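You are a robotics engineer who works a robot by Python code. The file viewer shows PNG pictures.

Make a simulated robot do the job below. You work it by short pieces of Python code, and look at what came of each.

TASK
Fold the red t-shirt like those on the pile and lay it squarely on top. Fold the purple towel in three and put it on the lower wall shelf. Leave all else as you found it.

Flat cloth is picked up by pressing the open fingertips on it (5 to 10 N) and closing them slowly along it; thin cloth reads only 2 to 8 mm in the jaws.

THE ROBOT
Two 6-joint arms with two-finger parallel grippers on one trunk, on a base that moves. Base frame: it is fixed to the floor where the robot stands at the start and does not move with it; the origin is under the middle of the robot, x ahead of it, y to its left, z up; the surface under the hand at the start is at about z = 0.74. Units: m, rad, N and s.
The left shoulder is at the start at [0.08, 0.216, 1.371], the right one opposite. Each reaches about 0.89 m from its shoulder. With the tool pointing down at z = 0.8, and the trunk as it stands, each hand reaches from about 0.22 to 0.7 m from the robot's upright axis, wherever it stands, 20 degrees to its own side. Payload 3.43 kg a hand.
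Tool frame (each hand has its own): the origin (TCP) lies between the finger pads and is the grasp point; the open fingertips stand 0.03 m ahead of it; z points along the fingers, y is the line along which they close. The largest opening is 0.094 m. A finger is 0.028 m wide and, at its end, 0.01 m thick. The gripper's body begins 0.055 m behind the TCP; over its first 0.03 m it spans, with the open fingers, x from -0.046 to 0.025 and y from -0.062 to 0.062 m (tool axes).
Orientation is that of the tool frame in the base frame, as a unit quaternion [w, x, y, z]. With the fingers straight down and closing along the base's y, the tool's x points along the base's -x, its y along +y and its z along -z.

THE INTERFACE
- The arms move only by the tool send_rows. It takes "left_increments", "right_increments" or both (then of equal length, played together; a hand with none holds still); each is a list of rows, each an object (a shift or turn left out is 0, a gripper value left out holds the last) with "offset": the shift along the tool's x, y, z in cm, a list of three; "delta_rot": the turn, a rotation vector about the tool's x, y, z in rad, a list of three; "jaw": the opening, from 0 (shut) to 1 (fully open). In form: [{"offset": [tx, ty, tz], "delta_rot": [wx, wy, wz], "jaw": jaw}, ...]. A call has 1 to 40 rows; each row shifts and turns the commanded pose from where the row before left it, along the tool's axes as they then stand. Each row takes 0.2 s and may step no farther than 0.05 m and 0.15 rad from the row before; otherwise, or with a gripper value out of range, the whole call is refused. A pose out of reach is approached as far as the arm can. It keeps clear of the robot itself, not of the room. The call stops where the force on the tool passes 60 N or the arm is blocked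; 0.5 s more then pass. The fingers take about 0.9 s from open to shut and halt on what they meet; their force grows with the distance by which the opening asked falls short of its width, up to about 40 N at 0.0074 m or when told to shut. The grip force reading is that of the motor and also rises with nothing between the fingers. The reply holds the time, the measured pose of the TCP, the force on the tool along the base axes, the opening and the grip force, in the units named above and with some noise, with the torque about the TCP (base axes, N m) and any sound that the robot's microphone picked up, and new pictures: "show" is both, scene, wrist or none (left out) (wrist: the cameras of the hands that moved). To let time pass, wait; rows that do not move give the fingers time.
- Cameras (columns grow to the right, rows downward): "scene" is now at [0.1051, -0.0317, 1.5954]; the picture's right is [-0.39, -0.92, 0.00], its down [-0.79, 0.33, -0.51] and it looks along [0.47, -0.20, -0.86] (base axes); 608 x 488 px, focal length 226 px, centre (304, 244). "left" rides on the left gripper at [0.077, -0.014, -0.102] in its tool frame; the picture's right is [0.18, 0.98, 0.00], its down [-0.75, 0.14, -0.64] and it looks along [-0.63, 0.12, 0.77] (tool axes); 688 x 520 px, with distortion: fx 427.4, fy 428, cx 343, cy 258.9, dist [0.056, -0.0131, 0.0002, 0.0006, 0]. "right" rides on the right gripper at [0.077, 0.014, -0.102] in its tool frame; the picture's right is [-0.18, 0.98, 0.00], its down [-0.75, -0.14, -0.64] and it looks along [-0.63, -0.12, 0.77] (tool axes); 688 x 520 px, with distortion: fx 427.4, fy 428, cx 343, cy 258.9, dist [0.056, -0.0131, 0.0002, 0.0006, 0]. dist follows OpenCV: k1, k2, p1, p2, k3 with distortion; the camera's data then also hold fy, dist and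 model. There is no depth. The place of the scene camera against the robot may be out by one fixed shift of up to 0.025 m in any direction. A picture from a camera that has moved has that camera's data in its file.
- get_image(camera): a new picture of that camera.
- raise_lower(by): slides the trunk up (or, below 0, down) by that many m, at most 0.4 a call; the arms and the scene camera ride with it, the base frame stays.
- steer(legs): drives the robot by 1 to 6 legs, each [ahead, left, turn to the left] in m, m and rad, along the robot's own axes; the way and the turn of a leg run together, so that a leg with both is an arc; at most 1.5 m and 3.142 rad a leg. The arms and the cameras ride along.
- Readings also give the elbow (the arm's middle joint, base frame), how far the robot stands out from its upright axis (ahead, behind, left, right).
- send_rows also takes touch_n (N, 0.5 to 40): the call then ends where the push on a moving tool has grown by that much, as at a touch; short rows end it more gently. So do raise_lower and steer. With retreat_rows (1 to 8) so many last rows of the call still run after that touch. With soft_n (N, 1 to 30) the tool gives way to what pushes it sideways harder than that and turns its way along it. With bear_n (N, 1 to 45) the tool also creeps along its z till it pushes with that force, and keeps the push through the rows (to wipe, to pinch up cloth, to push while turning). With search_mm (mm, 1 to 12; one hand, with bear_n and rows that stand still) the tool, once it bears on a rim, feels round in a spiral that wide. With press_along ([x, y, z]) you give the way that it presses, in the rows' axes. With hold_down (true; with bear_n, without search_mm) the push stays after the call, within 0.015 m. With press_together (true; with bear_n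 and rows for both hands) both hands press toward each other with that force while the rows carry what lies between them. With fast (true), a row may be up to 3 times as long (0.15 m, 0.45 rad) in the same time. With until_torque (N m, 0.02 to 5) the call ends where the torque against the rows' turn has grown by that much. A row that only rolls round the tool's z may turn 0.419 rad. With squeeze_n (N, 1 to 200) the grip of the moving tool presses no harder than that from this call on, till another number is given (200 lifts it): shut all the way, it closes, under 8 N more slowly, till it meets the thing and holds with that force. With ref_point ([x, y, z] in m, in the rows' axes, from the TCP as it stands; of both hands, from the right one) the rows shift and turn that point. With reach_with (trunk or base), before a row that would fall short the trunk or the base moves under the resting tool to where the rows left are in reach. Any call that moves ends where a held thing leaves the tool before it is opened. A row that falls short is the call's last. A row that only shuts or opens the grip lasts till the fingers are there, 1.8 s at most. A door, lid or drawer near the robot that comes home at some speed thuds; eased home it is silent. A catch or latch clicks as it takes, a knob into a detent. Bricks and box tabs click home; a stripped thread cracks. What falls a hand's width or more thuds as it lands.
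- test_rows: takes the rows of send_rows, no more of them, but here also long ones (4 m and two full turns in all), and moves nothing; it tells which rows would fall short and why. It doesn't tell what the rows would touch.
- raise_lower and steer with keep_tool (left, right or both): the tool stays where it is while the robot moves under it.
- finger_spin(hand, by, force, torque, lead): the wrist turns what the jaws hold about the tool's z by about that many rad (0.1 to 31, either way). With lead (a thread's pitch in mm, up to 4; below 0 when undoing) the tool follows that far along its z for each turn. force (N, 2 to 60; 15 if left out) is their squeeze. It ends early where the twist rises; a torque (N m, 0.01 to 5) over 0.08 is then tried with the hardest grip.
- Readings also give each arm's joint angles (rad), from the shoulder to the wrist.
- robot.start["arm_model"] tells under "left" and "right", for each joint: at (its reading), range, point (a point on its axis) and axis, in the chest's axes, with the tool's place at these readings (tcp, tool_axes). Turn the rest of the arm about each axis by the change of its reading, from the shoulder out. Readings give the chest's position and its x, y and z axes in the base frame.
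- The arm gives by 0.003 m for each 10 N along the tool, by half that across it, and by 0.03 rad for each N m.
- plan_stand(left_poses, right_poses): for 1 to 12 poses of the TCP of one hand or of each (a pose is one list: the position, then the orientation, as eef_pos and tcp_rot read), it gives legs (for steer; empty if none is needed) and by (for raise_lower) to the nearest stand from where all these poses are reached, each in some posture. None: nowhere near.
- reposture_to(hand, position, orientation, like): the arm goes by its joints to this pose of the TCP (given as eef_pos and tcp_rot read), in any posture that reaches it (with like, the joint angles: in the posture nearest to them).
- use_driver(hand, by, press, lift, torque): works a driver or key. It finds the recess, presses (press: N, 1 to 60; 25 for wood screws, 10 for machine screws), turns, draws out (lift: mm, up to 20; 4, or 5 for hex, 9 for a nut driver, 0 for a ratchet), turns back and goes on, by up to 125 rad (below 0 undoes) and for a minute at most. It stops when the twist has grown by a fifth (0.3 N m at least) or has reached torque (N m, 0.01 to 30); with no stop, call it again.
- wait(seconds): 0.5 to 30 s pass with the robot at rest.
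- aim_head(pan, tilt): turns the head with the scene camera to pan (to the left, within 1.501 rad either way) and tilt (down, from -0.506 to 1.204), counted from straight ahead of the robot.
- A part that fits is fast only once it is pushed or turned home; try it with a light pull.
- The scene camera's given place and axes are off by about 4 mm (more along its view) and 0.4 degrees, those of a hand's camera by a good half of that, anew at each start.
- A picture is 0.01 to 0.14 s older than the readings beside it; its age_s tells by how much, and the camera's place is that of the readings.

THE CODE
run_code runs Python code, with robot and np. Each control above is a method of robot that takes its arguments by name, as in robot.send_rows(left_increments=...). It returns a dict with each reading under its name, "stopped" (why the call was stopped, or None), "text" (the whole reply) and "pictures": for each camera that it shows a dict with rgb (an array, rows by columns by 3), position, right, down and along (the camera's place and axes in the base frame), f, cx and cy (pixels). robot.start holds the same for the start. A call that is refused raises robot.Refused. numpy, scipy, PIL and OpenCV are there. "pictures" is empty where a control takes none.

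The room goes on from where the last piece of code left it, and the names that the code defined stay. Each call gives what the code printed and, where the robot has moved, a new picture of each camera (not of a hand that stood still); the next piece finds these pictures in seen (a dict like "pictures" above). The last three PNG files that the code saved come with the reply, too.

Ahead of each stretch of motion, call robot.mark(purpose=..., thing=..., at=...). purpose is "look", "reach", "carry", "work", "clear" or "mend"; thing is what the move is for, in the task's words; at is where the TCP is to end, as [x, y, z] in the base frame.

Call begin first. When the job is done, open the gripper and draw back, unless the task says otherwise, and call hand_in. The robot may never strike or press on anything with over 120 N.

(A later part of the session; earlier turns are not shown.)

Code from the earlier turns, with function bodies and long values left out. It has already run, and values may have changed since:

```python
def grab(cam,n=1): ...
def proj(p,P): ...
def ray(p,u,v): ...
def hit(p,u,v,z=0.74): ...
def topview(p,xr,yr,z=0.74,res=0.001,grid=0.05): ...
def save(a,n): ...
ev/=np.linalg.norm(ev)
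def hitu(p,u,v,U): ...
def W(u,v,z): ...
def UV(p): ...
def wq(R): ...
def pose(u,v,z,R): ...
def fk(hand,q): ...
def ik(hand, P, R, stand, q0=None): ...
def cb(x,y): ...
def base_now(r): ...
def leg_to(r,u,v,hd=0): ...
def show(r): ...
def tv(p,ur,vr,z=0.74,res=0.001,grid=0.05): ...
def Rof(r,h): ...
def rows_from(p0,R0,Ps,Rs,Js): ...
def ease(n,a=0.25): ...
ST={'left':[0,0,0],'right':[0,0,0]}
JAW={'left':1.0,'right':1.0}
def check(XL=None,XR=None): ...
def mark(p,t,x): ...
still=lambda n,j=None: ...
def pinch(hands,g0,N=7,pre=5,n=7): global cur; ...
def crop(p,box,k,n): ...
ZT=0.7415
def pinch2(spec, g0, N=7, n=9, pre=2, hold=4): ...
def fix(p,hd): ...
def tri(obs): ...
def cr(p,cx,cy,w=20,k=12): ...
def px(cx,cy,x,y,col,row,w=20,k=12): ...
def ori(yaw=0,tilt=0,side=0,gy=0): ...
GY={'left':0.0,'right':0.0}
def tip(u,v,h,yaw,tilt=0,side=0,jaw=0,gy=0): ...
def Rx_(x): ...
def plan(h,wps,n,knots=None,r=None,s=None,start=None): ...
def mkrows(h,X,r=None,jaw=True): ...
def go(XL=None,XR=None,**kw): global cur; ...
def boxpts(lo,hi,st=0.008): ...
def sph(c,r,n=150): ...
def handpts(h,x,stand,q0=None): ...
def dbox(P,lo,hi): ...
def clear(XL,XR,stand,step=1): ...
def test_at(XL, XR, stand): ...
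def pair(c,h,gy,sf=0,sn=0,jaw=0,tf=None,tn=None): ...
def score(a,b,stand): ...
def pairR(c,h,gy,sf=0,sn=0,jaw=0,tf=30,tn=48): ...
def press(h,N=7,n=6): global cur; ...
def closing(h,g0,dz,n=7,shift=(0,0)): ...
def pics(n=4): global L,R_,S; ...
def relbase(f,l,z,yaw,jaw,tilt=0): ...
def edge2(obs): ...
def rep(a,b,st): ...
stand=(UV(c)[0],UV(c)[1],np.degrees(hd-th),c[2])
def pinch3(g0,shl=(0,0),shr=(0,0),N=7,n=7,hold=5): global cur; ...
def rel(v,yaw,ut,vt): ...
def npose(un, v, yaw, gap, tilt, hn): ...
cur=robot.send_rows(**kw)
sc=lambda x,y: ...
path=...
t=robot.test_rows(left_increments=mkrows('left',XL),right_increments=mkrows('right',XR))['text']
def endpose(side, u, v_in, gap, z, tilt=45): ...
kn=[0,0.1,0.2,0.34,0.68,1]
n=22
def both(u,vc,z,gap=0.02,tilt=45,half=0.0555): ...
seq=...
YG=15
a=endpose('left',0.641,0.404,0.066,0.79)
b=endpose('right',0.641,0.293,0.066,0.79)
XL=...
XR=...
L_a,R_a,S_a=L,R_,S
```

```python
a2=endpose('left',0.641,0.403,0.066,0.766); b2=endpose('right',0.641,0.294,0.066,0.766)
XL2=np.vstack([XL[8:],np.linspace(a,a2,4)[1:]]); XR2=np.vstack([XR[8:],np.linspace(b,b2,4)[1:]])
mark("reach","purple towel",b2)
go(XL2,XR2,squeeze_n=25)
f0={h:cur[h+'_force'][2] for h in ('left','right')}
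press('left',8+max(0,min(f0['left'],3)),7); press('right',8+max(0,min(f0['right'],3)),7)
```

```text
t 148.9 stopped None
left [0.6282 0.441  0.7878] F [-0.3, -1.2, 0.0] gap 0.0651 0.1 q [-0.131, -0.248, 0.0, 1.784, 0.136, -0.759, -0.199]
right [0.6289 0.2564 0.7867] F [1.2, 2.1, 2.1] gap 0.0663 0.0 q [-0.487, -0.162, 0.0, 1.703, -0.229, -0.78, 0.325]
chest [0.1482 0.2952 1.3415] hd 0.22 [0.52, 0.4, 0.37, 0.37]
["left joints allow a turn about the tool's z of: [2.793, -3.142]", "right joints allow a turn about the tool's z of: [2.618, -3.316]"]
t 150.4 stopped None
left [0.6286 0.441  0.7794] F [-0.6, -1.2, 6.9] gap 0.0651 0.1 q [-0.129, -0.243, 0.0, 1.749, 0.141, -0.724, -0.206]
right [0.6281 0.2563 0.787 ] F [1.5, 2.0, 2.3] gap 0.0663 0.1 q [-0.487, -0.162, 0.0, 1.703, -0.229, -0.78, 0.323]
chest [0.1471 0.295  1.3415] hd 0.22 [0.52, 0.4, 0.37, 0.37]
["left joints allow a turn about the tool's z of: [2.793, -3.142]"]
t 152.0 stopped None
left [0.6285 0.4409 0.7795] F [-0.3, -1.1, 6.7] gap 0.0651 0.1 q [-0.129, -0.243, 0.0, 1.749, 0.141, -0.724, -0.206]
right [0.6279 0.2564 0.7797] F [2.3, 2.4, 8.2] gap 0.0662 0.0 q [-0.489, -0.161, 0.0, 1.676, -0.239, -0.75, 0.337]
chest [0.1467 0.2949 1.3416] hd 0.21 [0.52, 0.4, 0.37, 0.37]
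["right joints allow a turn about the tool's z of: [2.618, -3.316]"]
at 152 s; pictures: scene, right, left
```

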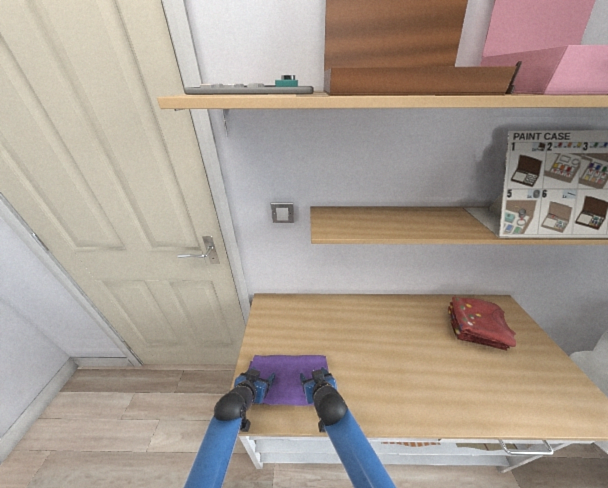

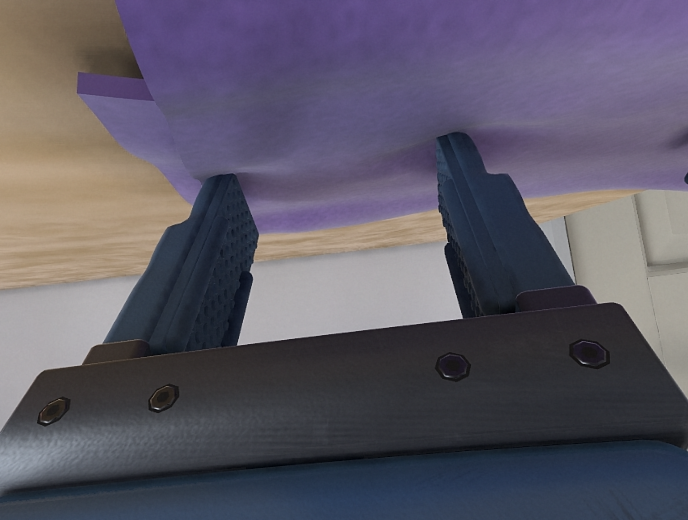

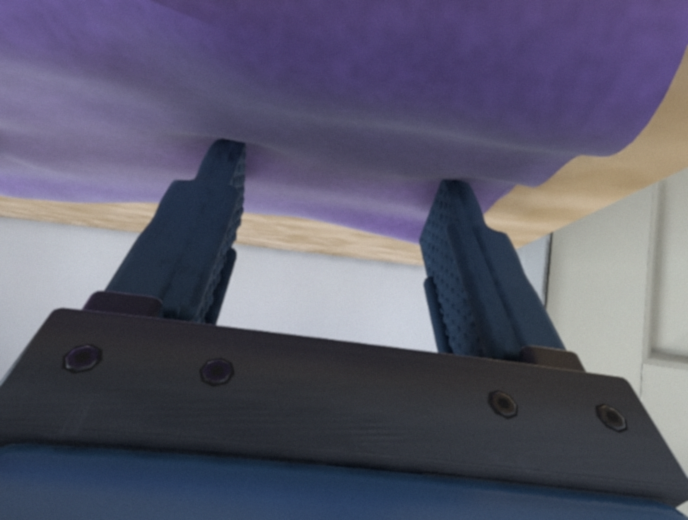

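```python
def yrow(dy,jaw=None):
    d={'offset':[0.0,float(dy*100),0.0]}
    if jaw is not None: d['jaw']=float(jaw)
    return d
kw={}
for h,sg in (('left',-1),('right',1)):   # tool y points to the left in both hands
    gaps=np.linspace(0.066,0.025,9); rows=[yrow(sg*(gaps[i-1]-gaps[i])/2,gaps[i]/0.094) for i in range(1,9)]
    kw[h+'_increments']=rows+[yrow(sg*0.003,0.0),{'offset':[0,0,0]},{'offset':[0,0,0]},{'offset':[0,0,0]}]
print(Rof(cur,'left').apply([0,1,0])@ev,Rof(cur,'right').apply([0,1,0])@ev)
print(robot.test_rows(**kw)['text'])
mark("work","purple towel",[0.622,0.279,0.78])
cur=robot.send_rows(squeeze_n=25,**kw); JAW.update(left=0.0,right=0.0); show(cur)
pics(2); crop(S,(210,320,360,450),7,'a.png')
```

```text
0.9657530830486641 0.9651771251222019
every row is in reach
t 154.9 stopped None
left [0.6224 0.4168 0.7795] F [-1.2, -1.9, 5.8] gap 0.0113 22.2 q [-0.225, -0.25, 0.0, 1.752, 0.035, -0.709, -0.049]
right [0.6216 0.2798 0.7799] F [-0.8, 2.9, 10.9] gap 0.0157 21.0 q [-0.569, -0.143, 0.0, 1.658, -0.319, -0.77, 0.456]
chest [0.1467 0.2947 1.3415] hd 0.21 [0.51, 0.4, 0.37, 0.37]
["left joints allow a turn about the tool's z of: [2.967, -2.967]", "right joints allow a turn about the tool's z of: [2.443, -3.316]"]
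at 155 s; pictures: scene, right, left, a.png
```

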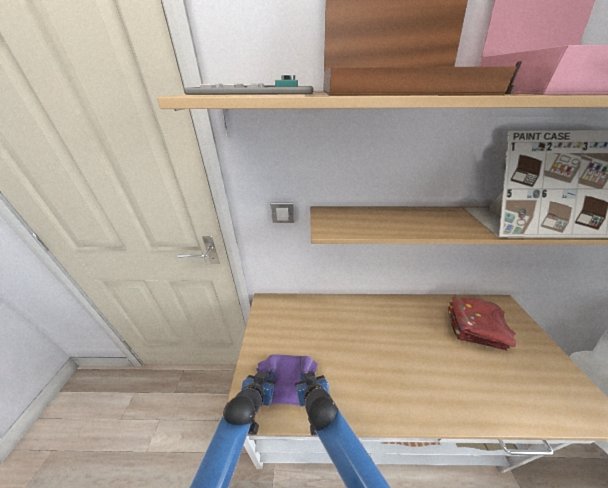

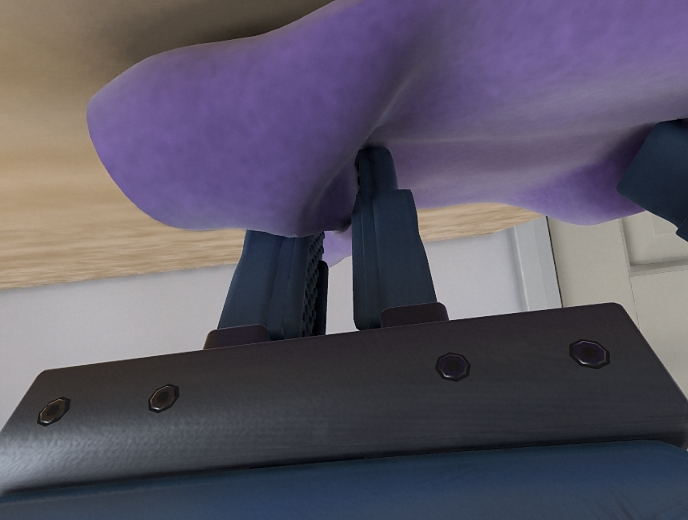

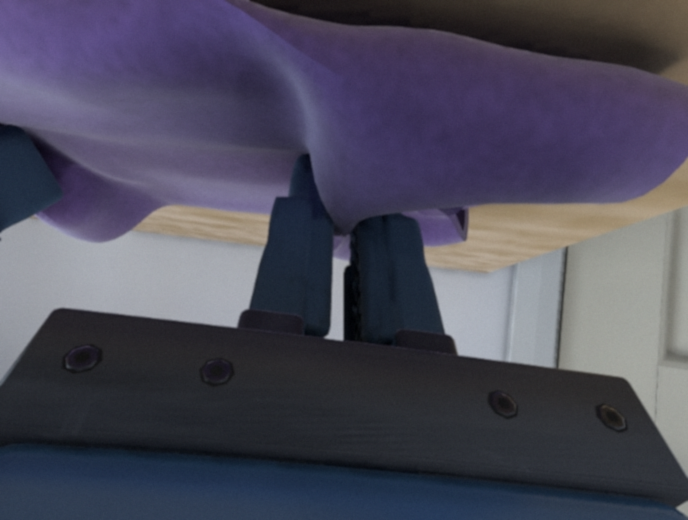

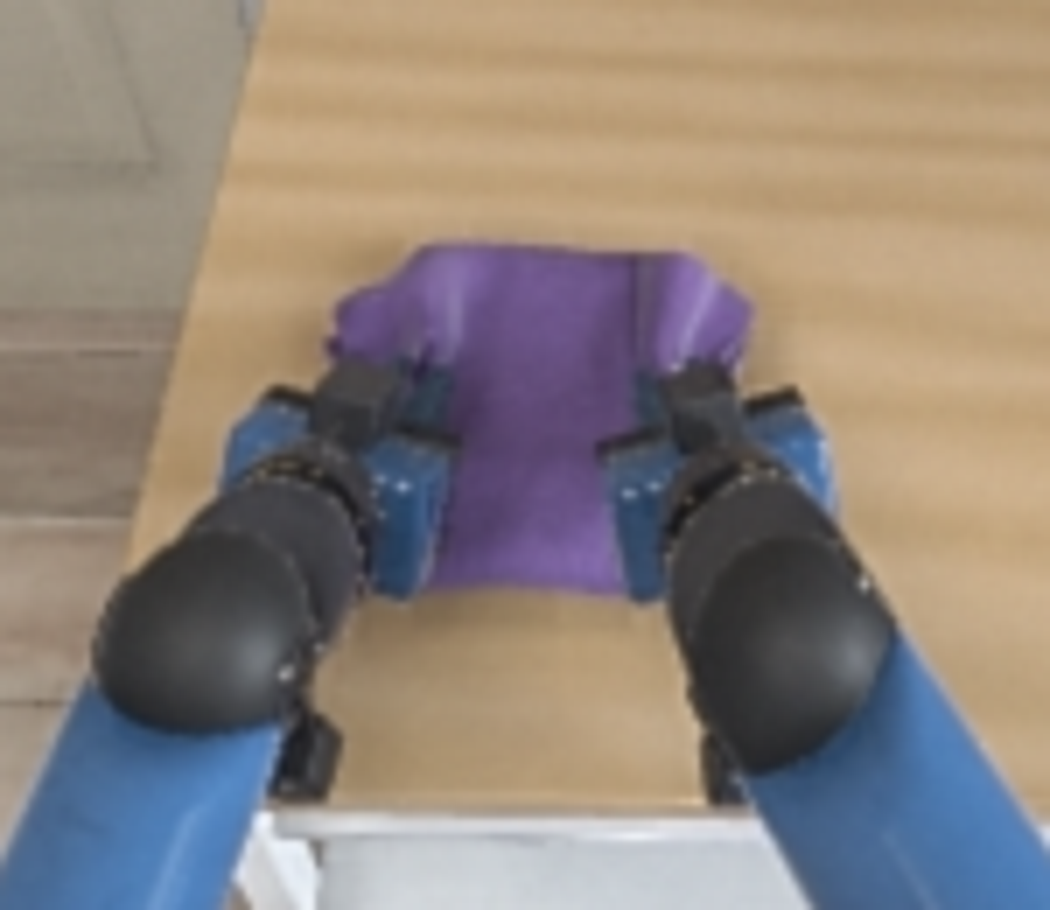

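```python
PL0=np.r_[UV(cur['left_eef_pos']),ST['left'],0.0,GY['left']]; PR0=np.r_[UV(cur['right_eef_pos']),ST['right'],0.0,GY['right']]
def off(P,du,dv,dz,dt=0): x=P.copy(); x[:3]+=[du,dv,dz]; x[4]+=dt; return x
XL=plan('left',[off(PL0,0.002,0,0.03),off(PL0,0.02,-0.01,0.09)],7); XR=plan('right',[off(PR0,0.002,0,0.03),off(PR0,0.02,-0.01,0.09)],7)
mark("carry","purple towel",XR[-1])
go(XL,XR)
pics(2); crop(S,(210,300,360,430),7,'a.png')
```

```text
t 156.9 stopped None
left [0.6435 0.4073 0.8656] F [-2.3, -1.6, 0.3] gap 0.0111 21.2 q [-0.239, -0.192, 0.0, 1.983, 0.024, -1.012, -0.03]
right [0.6437 0.2708 0.8664] F [1.9, 6.0, -0.7] gap 0.015 21.5 q [-0.508, -0.106, 0.0, 1.904, -0.206, -1.047, 0.283]
chest [0.1483 0.2952 1.3415] hd 0.22 [0.53, 0.4, 0.37, 0.37]
["left joints allow a turn about the tool's z of: [2.967, -2.967]", "right joints allow a turn about the tool's z of: [2.618, -3.142]"]
at 157 s; pictures: scene, right, left, a.png
```

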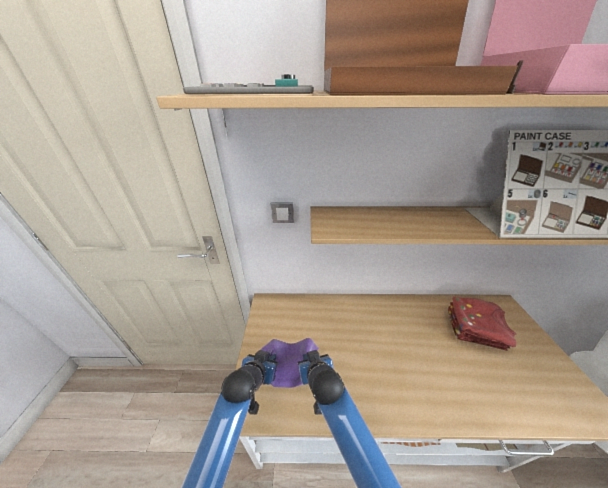

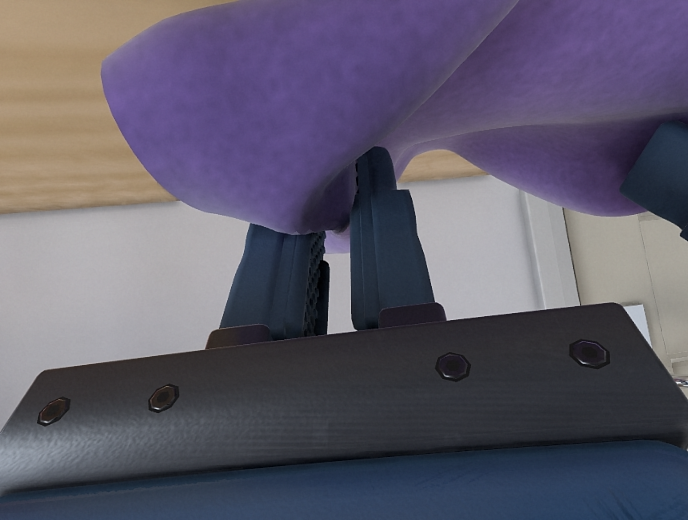

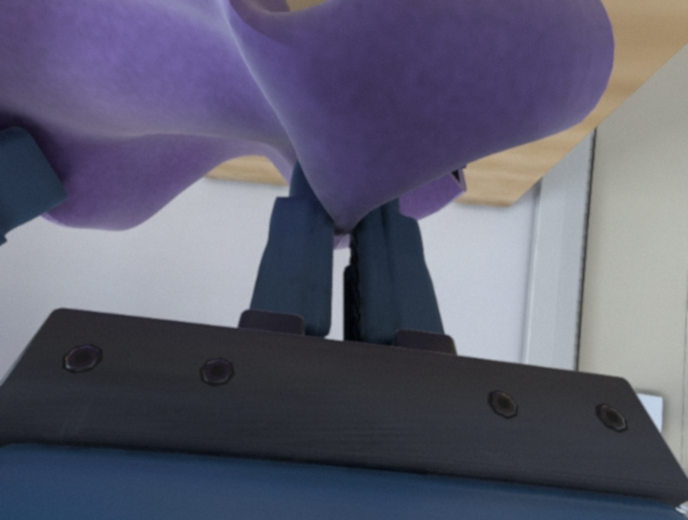

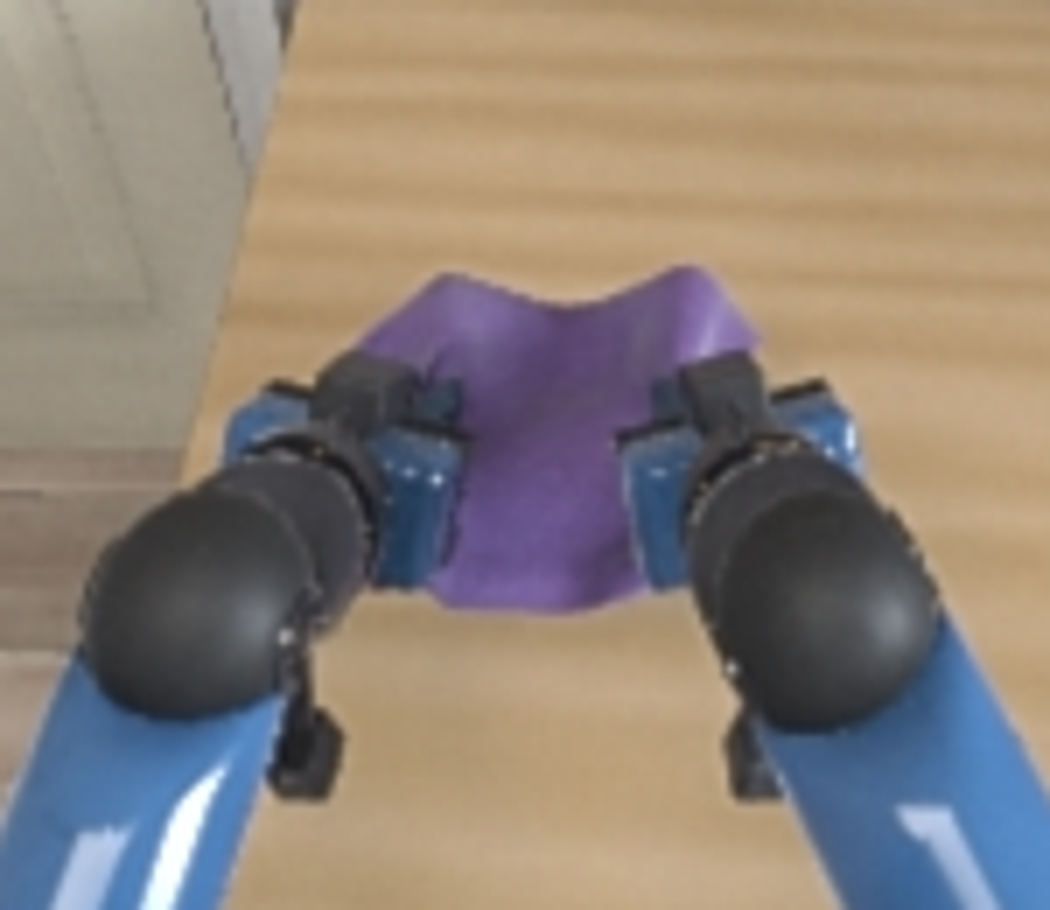

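```python
mark("carry","purple towel",off(PR0,0.287,-0.28,0.545))
cur=robot.raise_lower(by=0.155); show(cur)
stand=stand[:3]+(cur['chest position'][2],)
way=[(0.048,-0.08,0.41,3),(0.072,-0.16,0.535,5),(0.16,-0.235,0.556,3),(0.287,-0.28,0.545,0)]
XL=plan('left',[off(PL0,*w) for w in way],22); XR=plan('right',[off(PR0,*w) for w in way],22)
check(XL,XR)
for i in (0,6,10,13,17,21): rep(XL[i],XR[i],stand)
print(np.round(XL[:,[0,2]].T,3))
t=robot.test_rows(left_increments=mkrows('left',XL),right_increments=mkrows('right',XR))['text']
pics(2); crop(S,(210,300,380,470),6,'a.png')
```

```text
t 159.6 stopped None
left [0.6428 0.407  1.0198] F [-1.4, -2.7, 0.5] gap 0.0111 21.1 q [-0.241, -0.194, 0.0, 1.983, 0.021, -1.012, -0.031]
right [0.6433 0.2706 1.0196] F [0.2, 3.9, 0.5] gap 0.015 21.4 q [-0.508, -0.108, 0.0, 1.901, -0.206, -1.044, 0.284]
chest [0.1484 0.2952 1.4966] hd 0.22 [0.53, 0.4, 0.37, 0.37]
left_increments 22 max step 3.7 0.013
right_increments 22 max step 3.7 0.013
every row is in reach
[0.64 0.4  1.03] hh 0.020 low 0.193 up 0.373 tab 0.276 err 0.000 0.000 [-0.25 -0.19  2.    0.02 -1.02 -0.02] [-0.5  -0.11  1.92 -0.2  -1.05  0.27]
[0.67 0.35 1.17] hh 0.022 low 0.145 up 0.245 tab 0.398 err 0.000 0.000 [-0.41  0.04  2.22 -0.11 -1.43  0.11] [-0.3  -0.    2.27 -0.03 -1.43  0.03]
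[0.69 0.28 1.29] hh 0.023 low 0.185 up 0.147 tab 0.385 err 0.000 0.000 [-0.56  0.37  2.23 -0.22 -1.75  0.15] [-0.08  0.27  2.42  0.14 -1.82 -0.08]
[0.73 0.22 1.33] hh 0.023 low 0.175 up 0.091 tab 0.401 err 0.000 0.000 [-0.63  0.58  1.99 -0.27 -1.74  0.19] [ 0.11  0.45  2.29  0.29 -1.89 -0.15]
[0.84 0.15 1.33] hh 0.022 low 0.126 up 0.031 tab 0.453 err 0.000 0.000 [-0.6   0.88  1.4  -0.24 -1.5   0.25] [ 0.21  0.7   1.81  0.34 -1.74 -0.28]
[0.91 0.14 1.32] hh 0.021 low 0.094 up 0.036 tab 0.491 err 0.000 0.000 [-0.56  1.08  0.96 -0.21 -1.28  0.27] [ 0.22  0.83  1.48  0.33 -1.59 -0.34]
[[0.644 0.646 0.649 0.653 0.657 0.662 0.667 0.672 0.676 0.681 0.686 0.692
  0.705 0.729 0.758 0.787 0.815 0.843 0.868 0.888 0.901 0.909]
 [1.028 1.041 1.06  1.084 1.113 1.142 1.171 1.2   1.232 1.265 1.293 1.312
  1.321 1.329 1.334 1.335 1.335 1.334 1.331 1.329 1.326 1.324]]
at 160 s; pictures: scene, right, left, a.png
```

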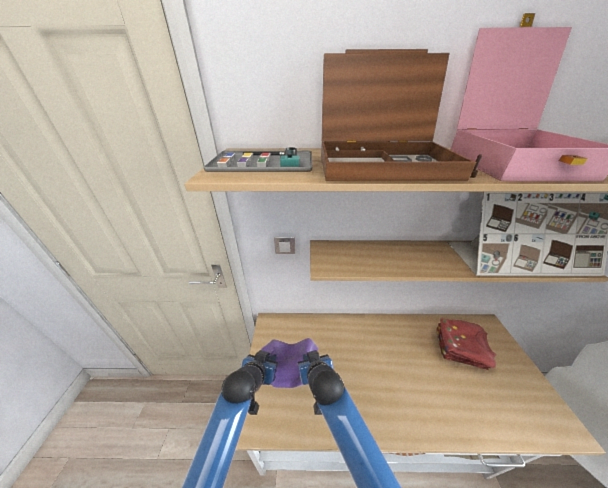

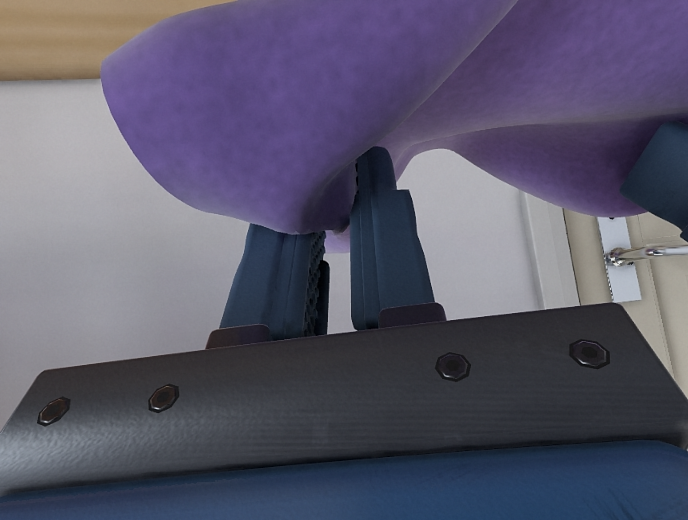

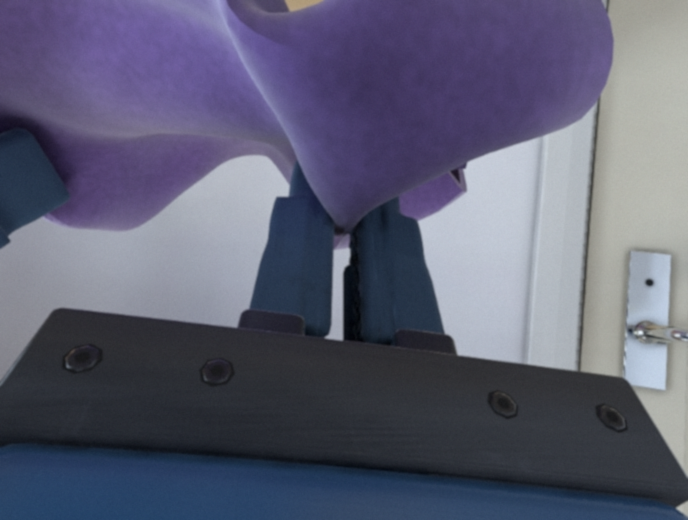

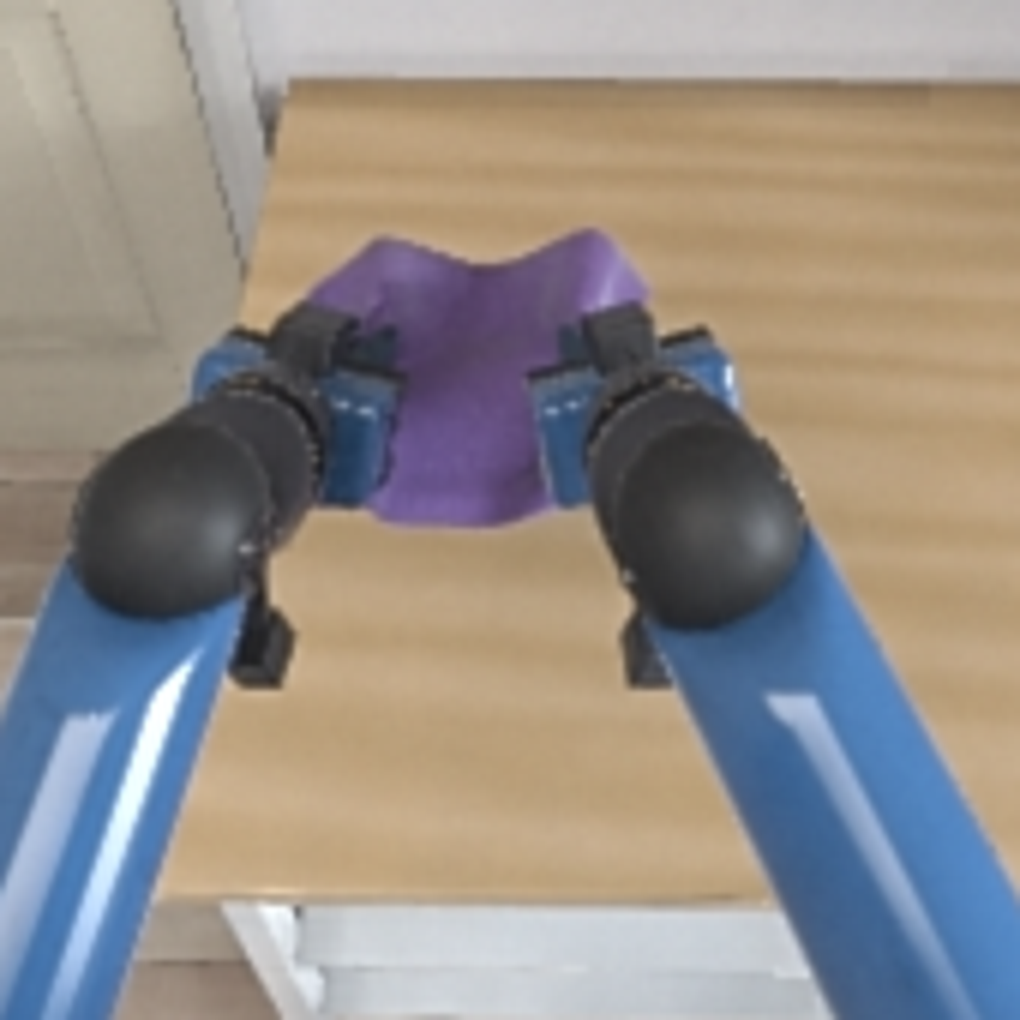

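```python
def rowedge(p,c,r0,r1):
    col=p['rgb'][r0:r1,c-6:c+7].astype(float).mean(1); s=col[:,0]-col[:,2]; th_=(s.max()+s.min())/2
    i=np.where((s[:-1]>th_)!=(s[1:]>th_))[0]; return [round(r0+k+(th_-s[k])/(s[k+1]-s[k]),2) for k in i]
ea=rowedge(S_a,380,195,255); eb=rowedge(S,380,230,290); ua=rowedge(S_a,260,100,120); ub=rowedge(S,260,184,202); print(ea,eb,ua,ub)
lo_back=edge2([(S_a,380,ea[0]),(S,380,eb[0])]); lo_fb=edge2([(S_a,380,ea[-1]),(S,380,eb[-1])]); up_fb=edge2([(S_a,260,ua[-1]),(S,260,ub[-1])])
print('lower back top',lo_back,'lower front bottom',lo_fb,'upper front bottom',up_fb)
if 'every row' in t and up_fb[1]>1.555 and abs(lo_back[1]-1.227)<0.015 and lo_fb[0]>0.79:
    go(XL,XR)
    pics(2); crop(S,(290,190,490,340),5,'a.png')
```

```text
[np.float64(207.45), np.float64(243.44)] [np.float64(241.36), np.float64(280.41)] [np.float64(107.42)] [np.float64(190.75)]
lower back top [1.038 1.223] lower front bottom [0.823 1.209] upper front bottom [0.732 1.569]
t 164.7 stopped None
left [0.91   0.137  1.3245] F [-3.6, -1.8, -1.2] gap 0.0111 21.7 q [-0.559, 1.08, 0.0, 0.958, -0.215, -1.274, 0.271]
right [9.1030e-01 7.0000e-04 1.3257e+00] F [1.0, 3.1, 0.9] gap 0.0148 21.7 q [0.216, 0.843, 0.0, 1.471, 0.332, -1.59, -0.347]
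chest [0.1484 0.2951 1.4966] hd 0.22 [0.8, 0.4, 0.37, 0.38]
["left joints allow a turn about the tool's z of: [3.142, -2.618]", "right joints allow a turn about the tool's z of: [3.316, -2.618]"]
at 165 s; pictures: scene, right, left, a.png
```

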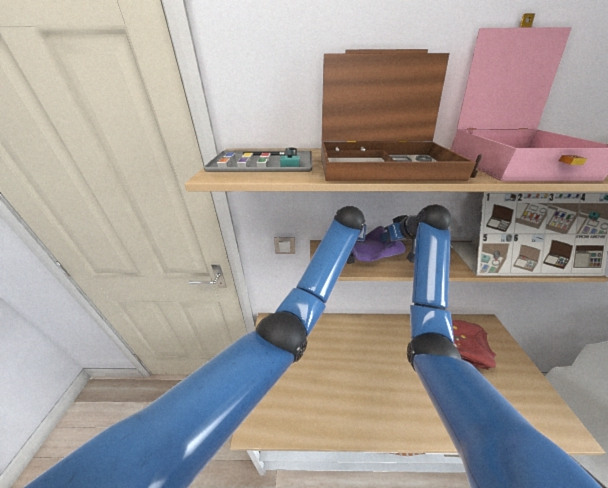

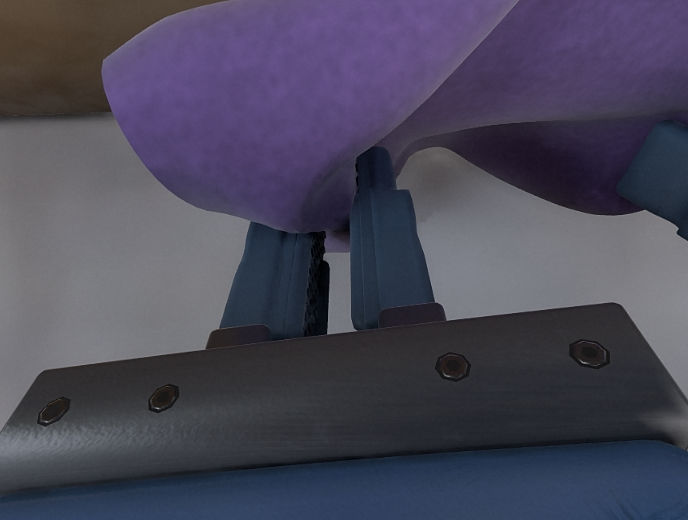

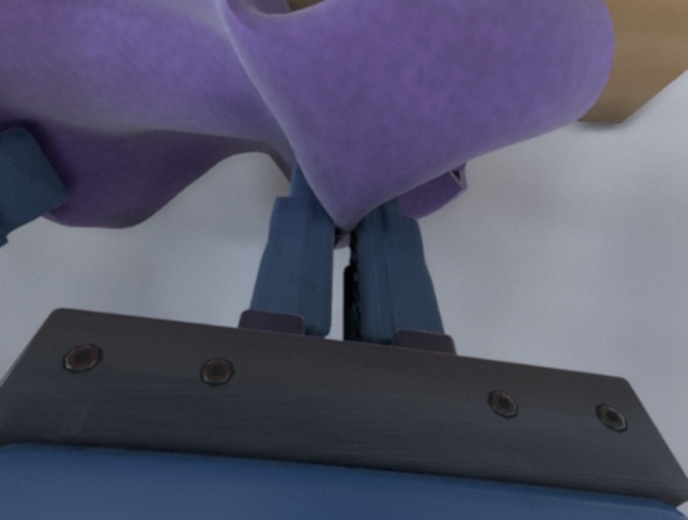

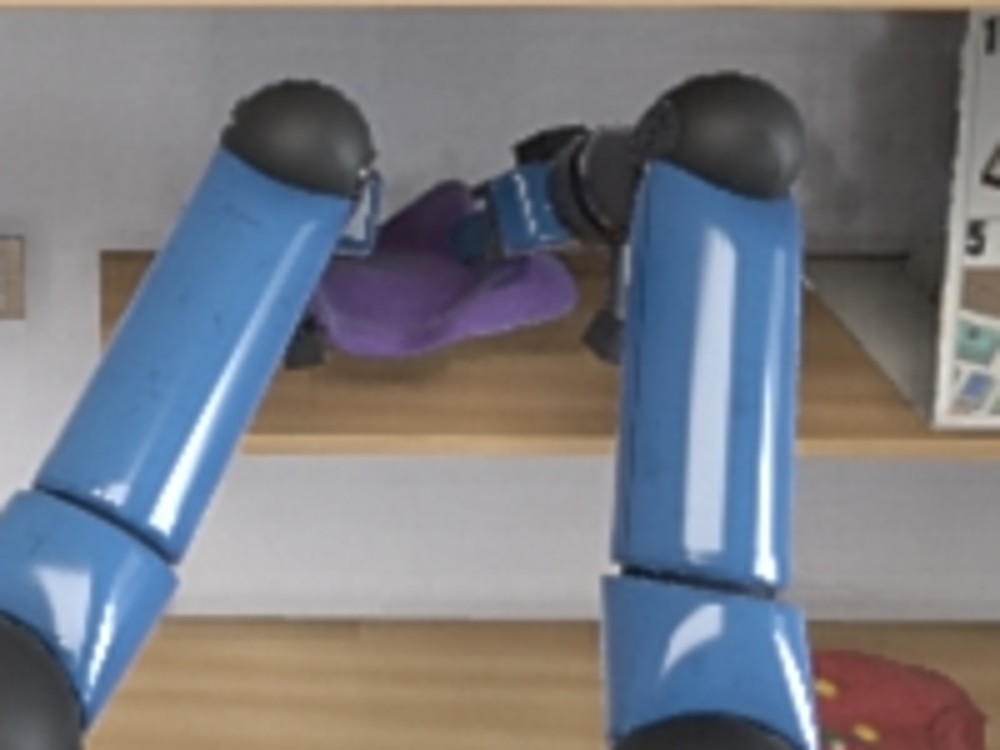

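```python
print(UV(hitu(R_,50,117,1.04)).round(3),UV(hitu(L,618,123,1.04)).round(3))
XL=plan('left',[off(PL0,0.289,-0.28,0.52),off(PL0,0.286,-0.28,0.496)],7); XR=plan('right',[off(PR0,0.289,-0.28,0.52),off(PR0,0.286,-0.28,0.496)],7)
mark("carry","purple towel",off(PR0,0.286,-0.28,0.485))
go(XL,XR)
f0={h:cur[h+'_force'][2] for h in ('left','right')}
if cur['stopped'] is None:
    press('left',5+max(0,min(f0['left'],3)),7); press('right',5+max(0,min(f0['right'],3)),7)
pics(2); crop(S,(290,190,490,340),5,'a.png')
```

```text
[ 1.04  -0.135  1.22 ] [1.04  0.264 1.223]
t 166.7 stopped None
left [0.9082 0.136  1.2762] F [-2.1, -2.7, -0.9] gap 0.0111 21.3 q [-0.562, 1.026, 0.0, 0.92, -0.225, -1.197, 0.297]
right [ 9.0760e-01 -7.0000e-04  1.2756e+00] F [0.6, 4.7, 2.7] gap 0.0148 21.5 q [0.218, 0.757, 0.0, 1.463, 0.328, -1.497, -0.372]
chest [0.1483 0.295  1.4966] hd 0.22 [0.79, 0.4, 0.37, 0.39]
["left joints allow a turn about the tool's z of: [3.316, -2.618]", "right joints allow a turn about the tool's z of: [3.316, -2.618]"]
t 168.7 stopped None
left [0.9078 0.136  1.266 ] F [-1.8, -3.2, 3.1] gap 0.0111 20.7 q [-0.562, 1.012, 0.0, 0.911, -0.227, -1.173, 0.302]
right [ 9.0710e-01 -6.0000e-04  1.2758e+00] F [0.4, 4.7, 2.5] gap 0.0148 21.2 q [0.218, 0.757, 0.0, 1.463, 0.328, -1.499, -0.372]
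chest [0.1478 0.295  1.4966] hd 0.22 [0.79, 0.4, 0.37, 0.39]
["left joints allow a turn about the tool's z of: [3.316, -2.618]"]
t 170.5 stopped None
left [0.9078 0.1359 1.266 ] F [-1.8, -3.0, 3.1] gap 0.0111 21.2 q [-0.562, 1.012, 0.0, 0.911, -0.227, -1.173, 0.302]
right [ 9.0710e-01 -5.0000e-04  1.2679e+00] F [1.1, 2.6, 3.7] gap 0.0148 21.3 q [0.218, 0.745, 0.0, 1.457, 0.328, -1.482, -0.377]
chest [0.1477 0.2949 1.4966] hd 0.21 [0.79, 0.4, 0.37, 0.39]
["right joints allow a turn about the tool's z of: [3.316, -2.618]"]
at 171 s; pictures: scene, right, left, a.png
```

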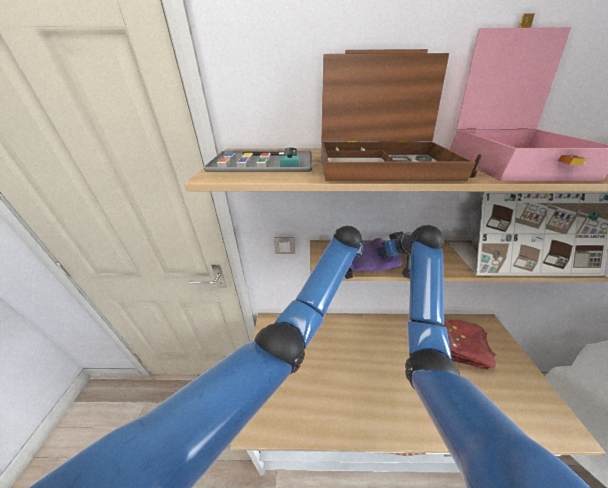

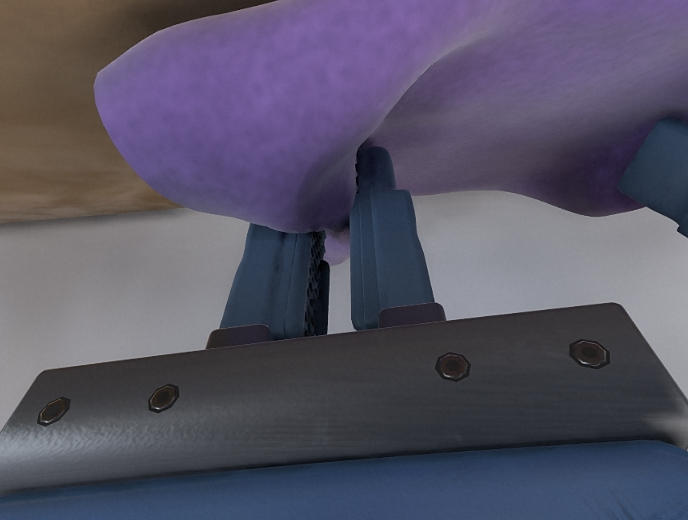

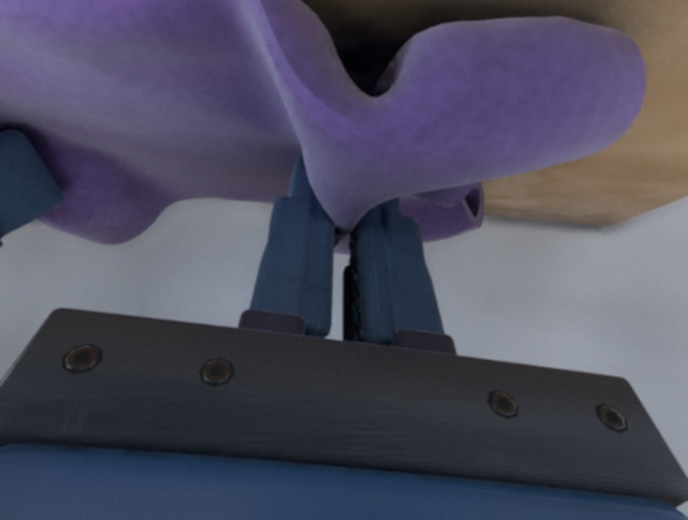

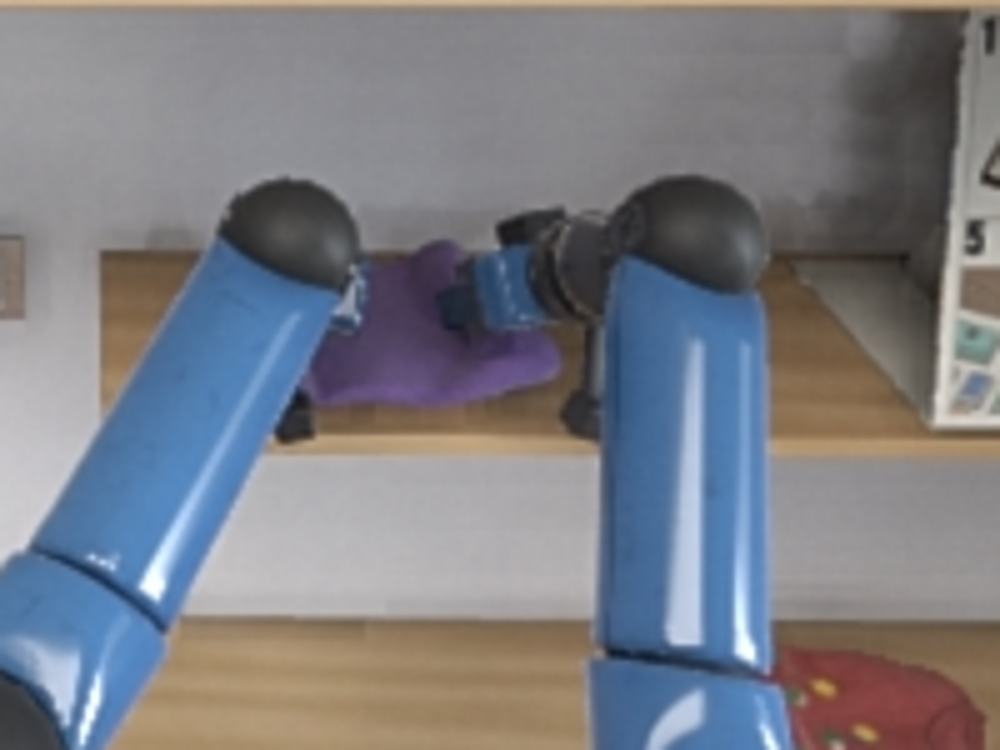

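```python
kw={}
for h,sg,dz in (('left',1,0.0005),('right',-1,0.002)):
    gaps=np.r_[cur[h+'_finger_gap']+0.002,np.linspace(0.022,0.067,9)]
    rows=[{'offset':[float(x) for x in Rof(cur,h).inv().apply([0,0,-dz*100])]}]
    rows+=[yrow(sg*(gaps[i]-gaps[i-1])/2,gaps[i]/0.094) for i in range(1,10)]
    kw[h+'_increments']=rows+[{'offset':[0,0,0]}]
mark("clear","purple towel",[0.914,-0.026,1.266])
cur=robot.send_rows(**kw); JAW.update(left=0.067/0.094,right=0.067/0.094); show(cur)
pics(2); crop(S,(290,190,490,340),5,'a.png')
```

```text
t 172.8 stopped None
left [0.9147 0.1623 1.2635] F [-1.7, -1.8, -0.7] gap 0.067 0.2 q [-0.52, 0.977, 0.0, 0.976, -0.192, -1.192, 0.257]
right [ 0.914  -0.025   1.2653] F [-1.2, 5.0, 2.1] gap 0.0668 0.1 q [0.258, 0.773, 0.0, 1.393, 0.358, -1.461, -0.419]
chest [0.1483 0.295  1.4966] hd 0.22 [0.81, 0.4, 0.37, 0.41]
["left joints allow a turn about the tool's z of: [3.142, -2.618]", "right joints allow a turn about the tool's z of: [3.316, -2.443]"]
at 173 s; pictures: scene, right, left, a.png
```

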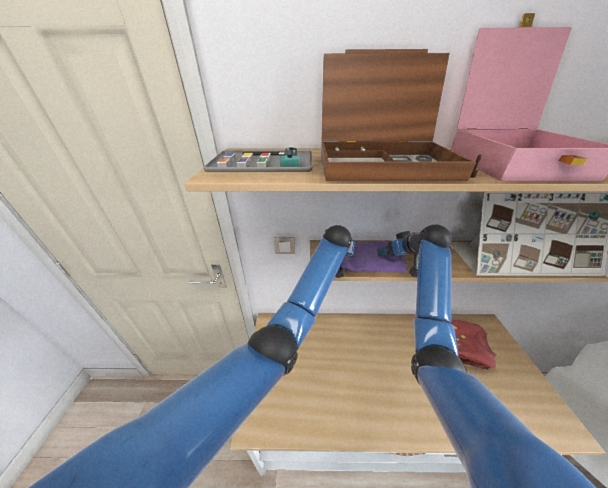

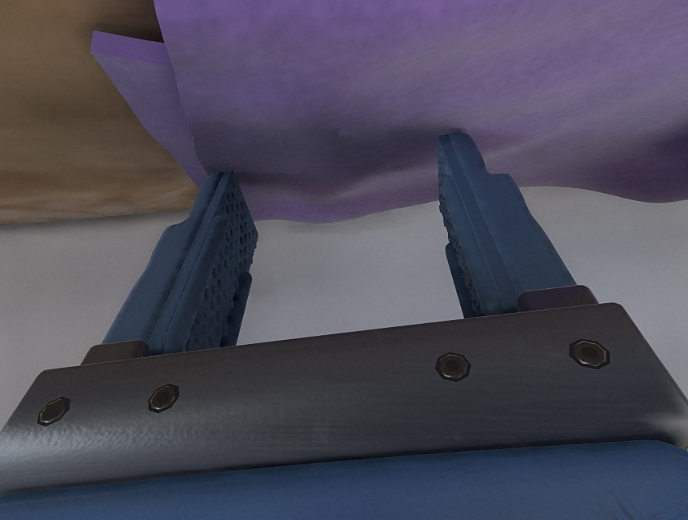

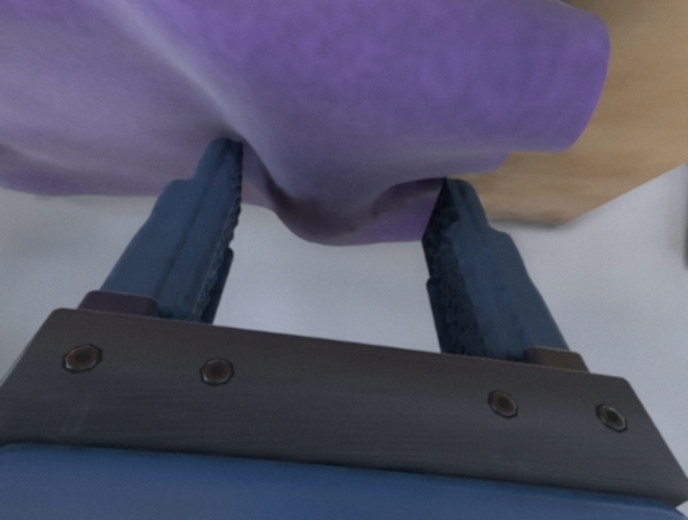

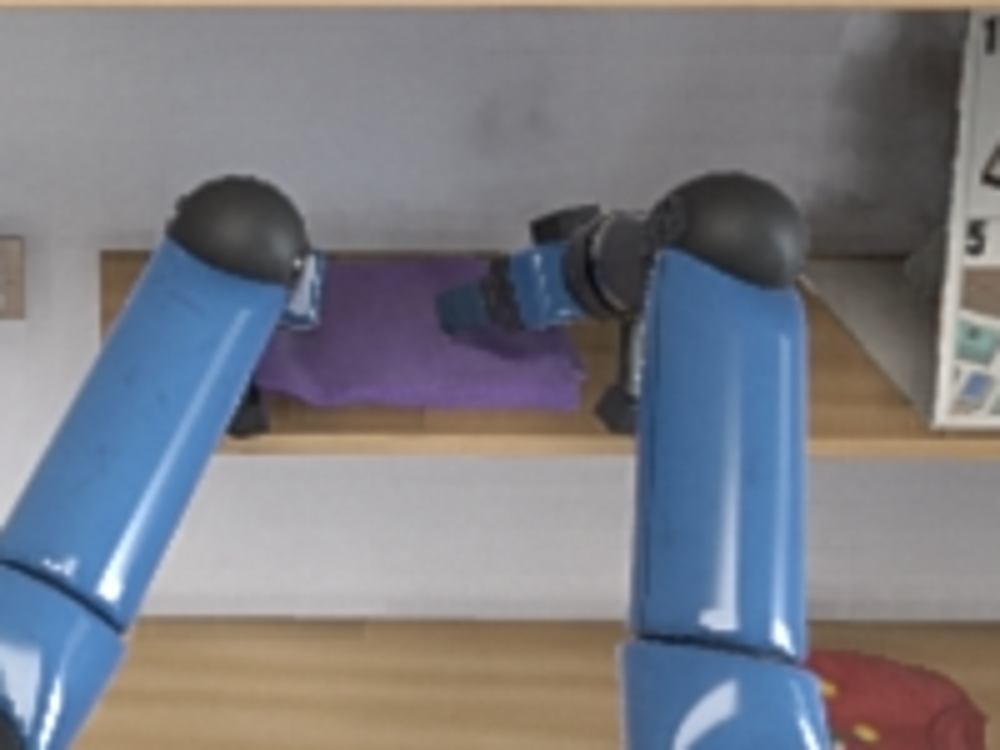

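```python
gaps=np.linspace(0.067,0.094,5)
rows=[yrow((gaps[i]-gaps[i-1])/2,gaps[i]/0.094) for i in range(1,5)]+[{'offset':[0,0,0]}]
mark("clear","purple towel",[0.918,0.175,1.264])
cur=robot.send_rows(left_increments=rows); JAW['left']=1.0; show(cur)
pics(3); crop(L,(150,0,688,300),2,'a.png')
```

```text
t 174.3 stopped None
left [0.9185 0.1754 1.2634] F [-0.8, -0.6, 1.6] gap 0.0936 0.1 q [-0.499, 0.967, 0.0, 0.998, -0.173, -1.201, 0.234]
right [ 0.914  -0.0249  1.2654] F [-1.1, 4.7, 2.2] gap 0.0668 0.1 q [0.258, 0.773, 0.0, 1.395, 0.356, -1.459, -0.419]
chest [0.1483 0.295  1.4966] hd 0.21 [0.81, 0.4, 0.37, 0.41]
["left joints allow a turn about the tool's z of: [3.142, -2.793]"]
at 174 s; pictures: scene, left, a.png
```

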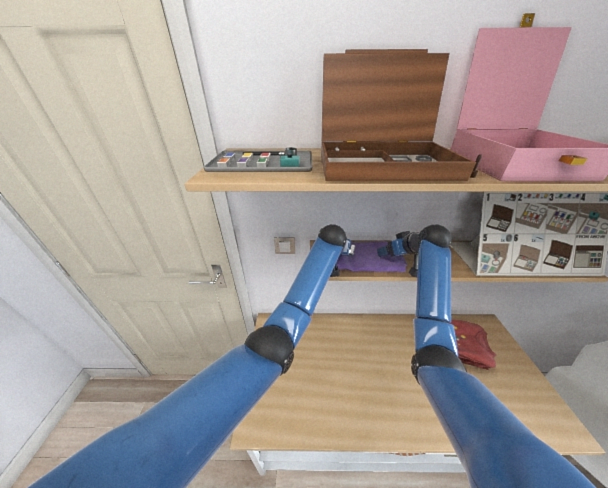

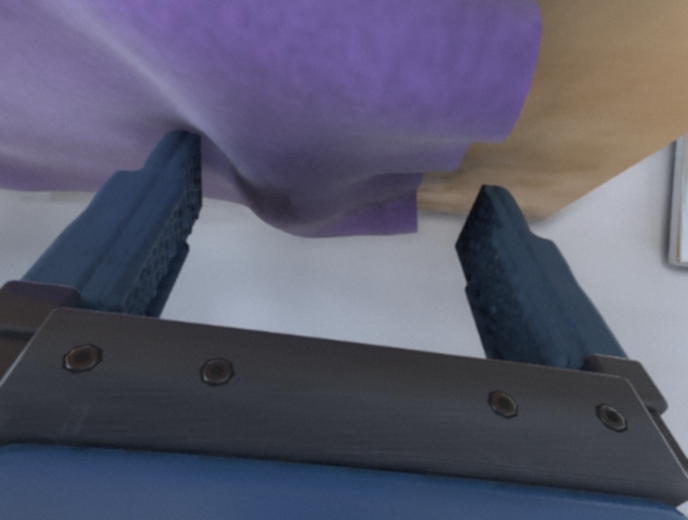

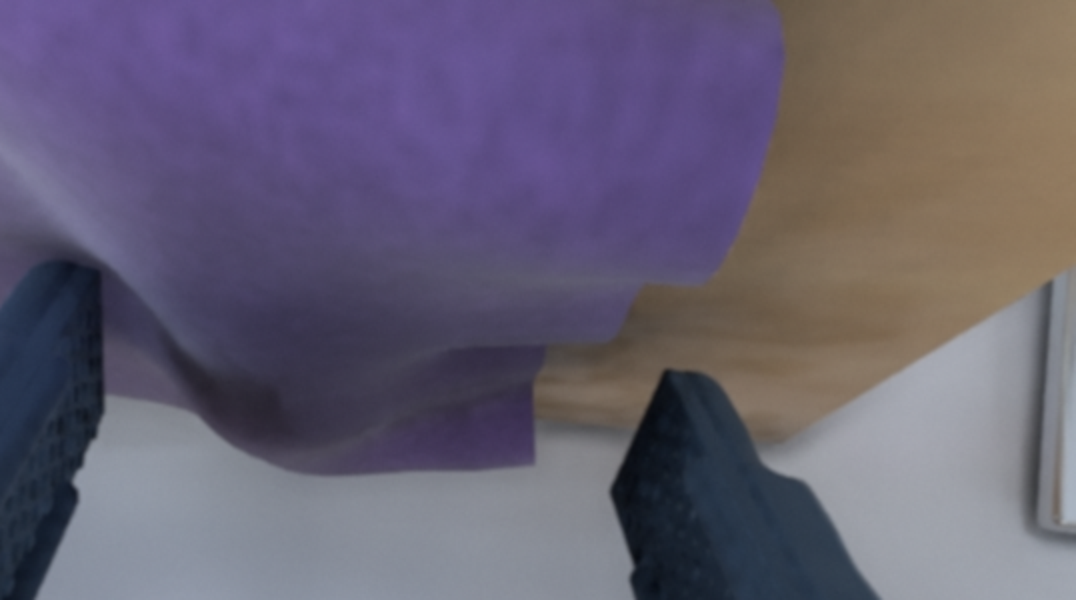

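```python
P=np.r_[UV(cur['left_eef_pos']),ST['left'],1.0,GY['left']]
XL=plan('left',[off(P,0,0.015,0.001),off(P,0,0.05,0.001),off(P,-0.002,0.062,0.008)],9)
mark("work","purple towel",XL[-1])
go(XL,None)
pics(3); crop(S,(290,190,490,340),5,'a.png')
```

```text
t 176.3 stopped None
left [0.9164 0.2376 1.2716] F [-2.0, -0.5, 0.0] gap 0.0937 0.6 q [-0.41, 0.881, 0.0, 1.201, -0.108, -1.309, 0.129]
right [ 0.9141 -0.0249  1.2653] F [-1.0, 4.9, 1.9] gap 0.0668 0.4 q [0.258, 0.773, 0.0, 1.395, 0.356, -1.459, -0.419]
chest [0.1484 0.295  1.4965] hd 0.22 [0.81, 0.4, 0.37, 0.41]
["left joints allow a turn about the tool's z of: [3.142, -2.793]"]
at 176 s; pictures: scene, left, a.png
```

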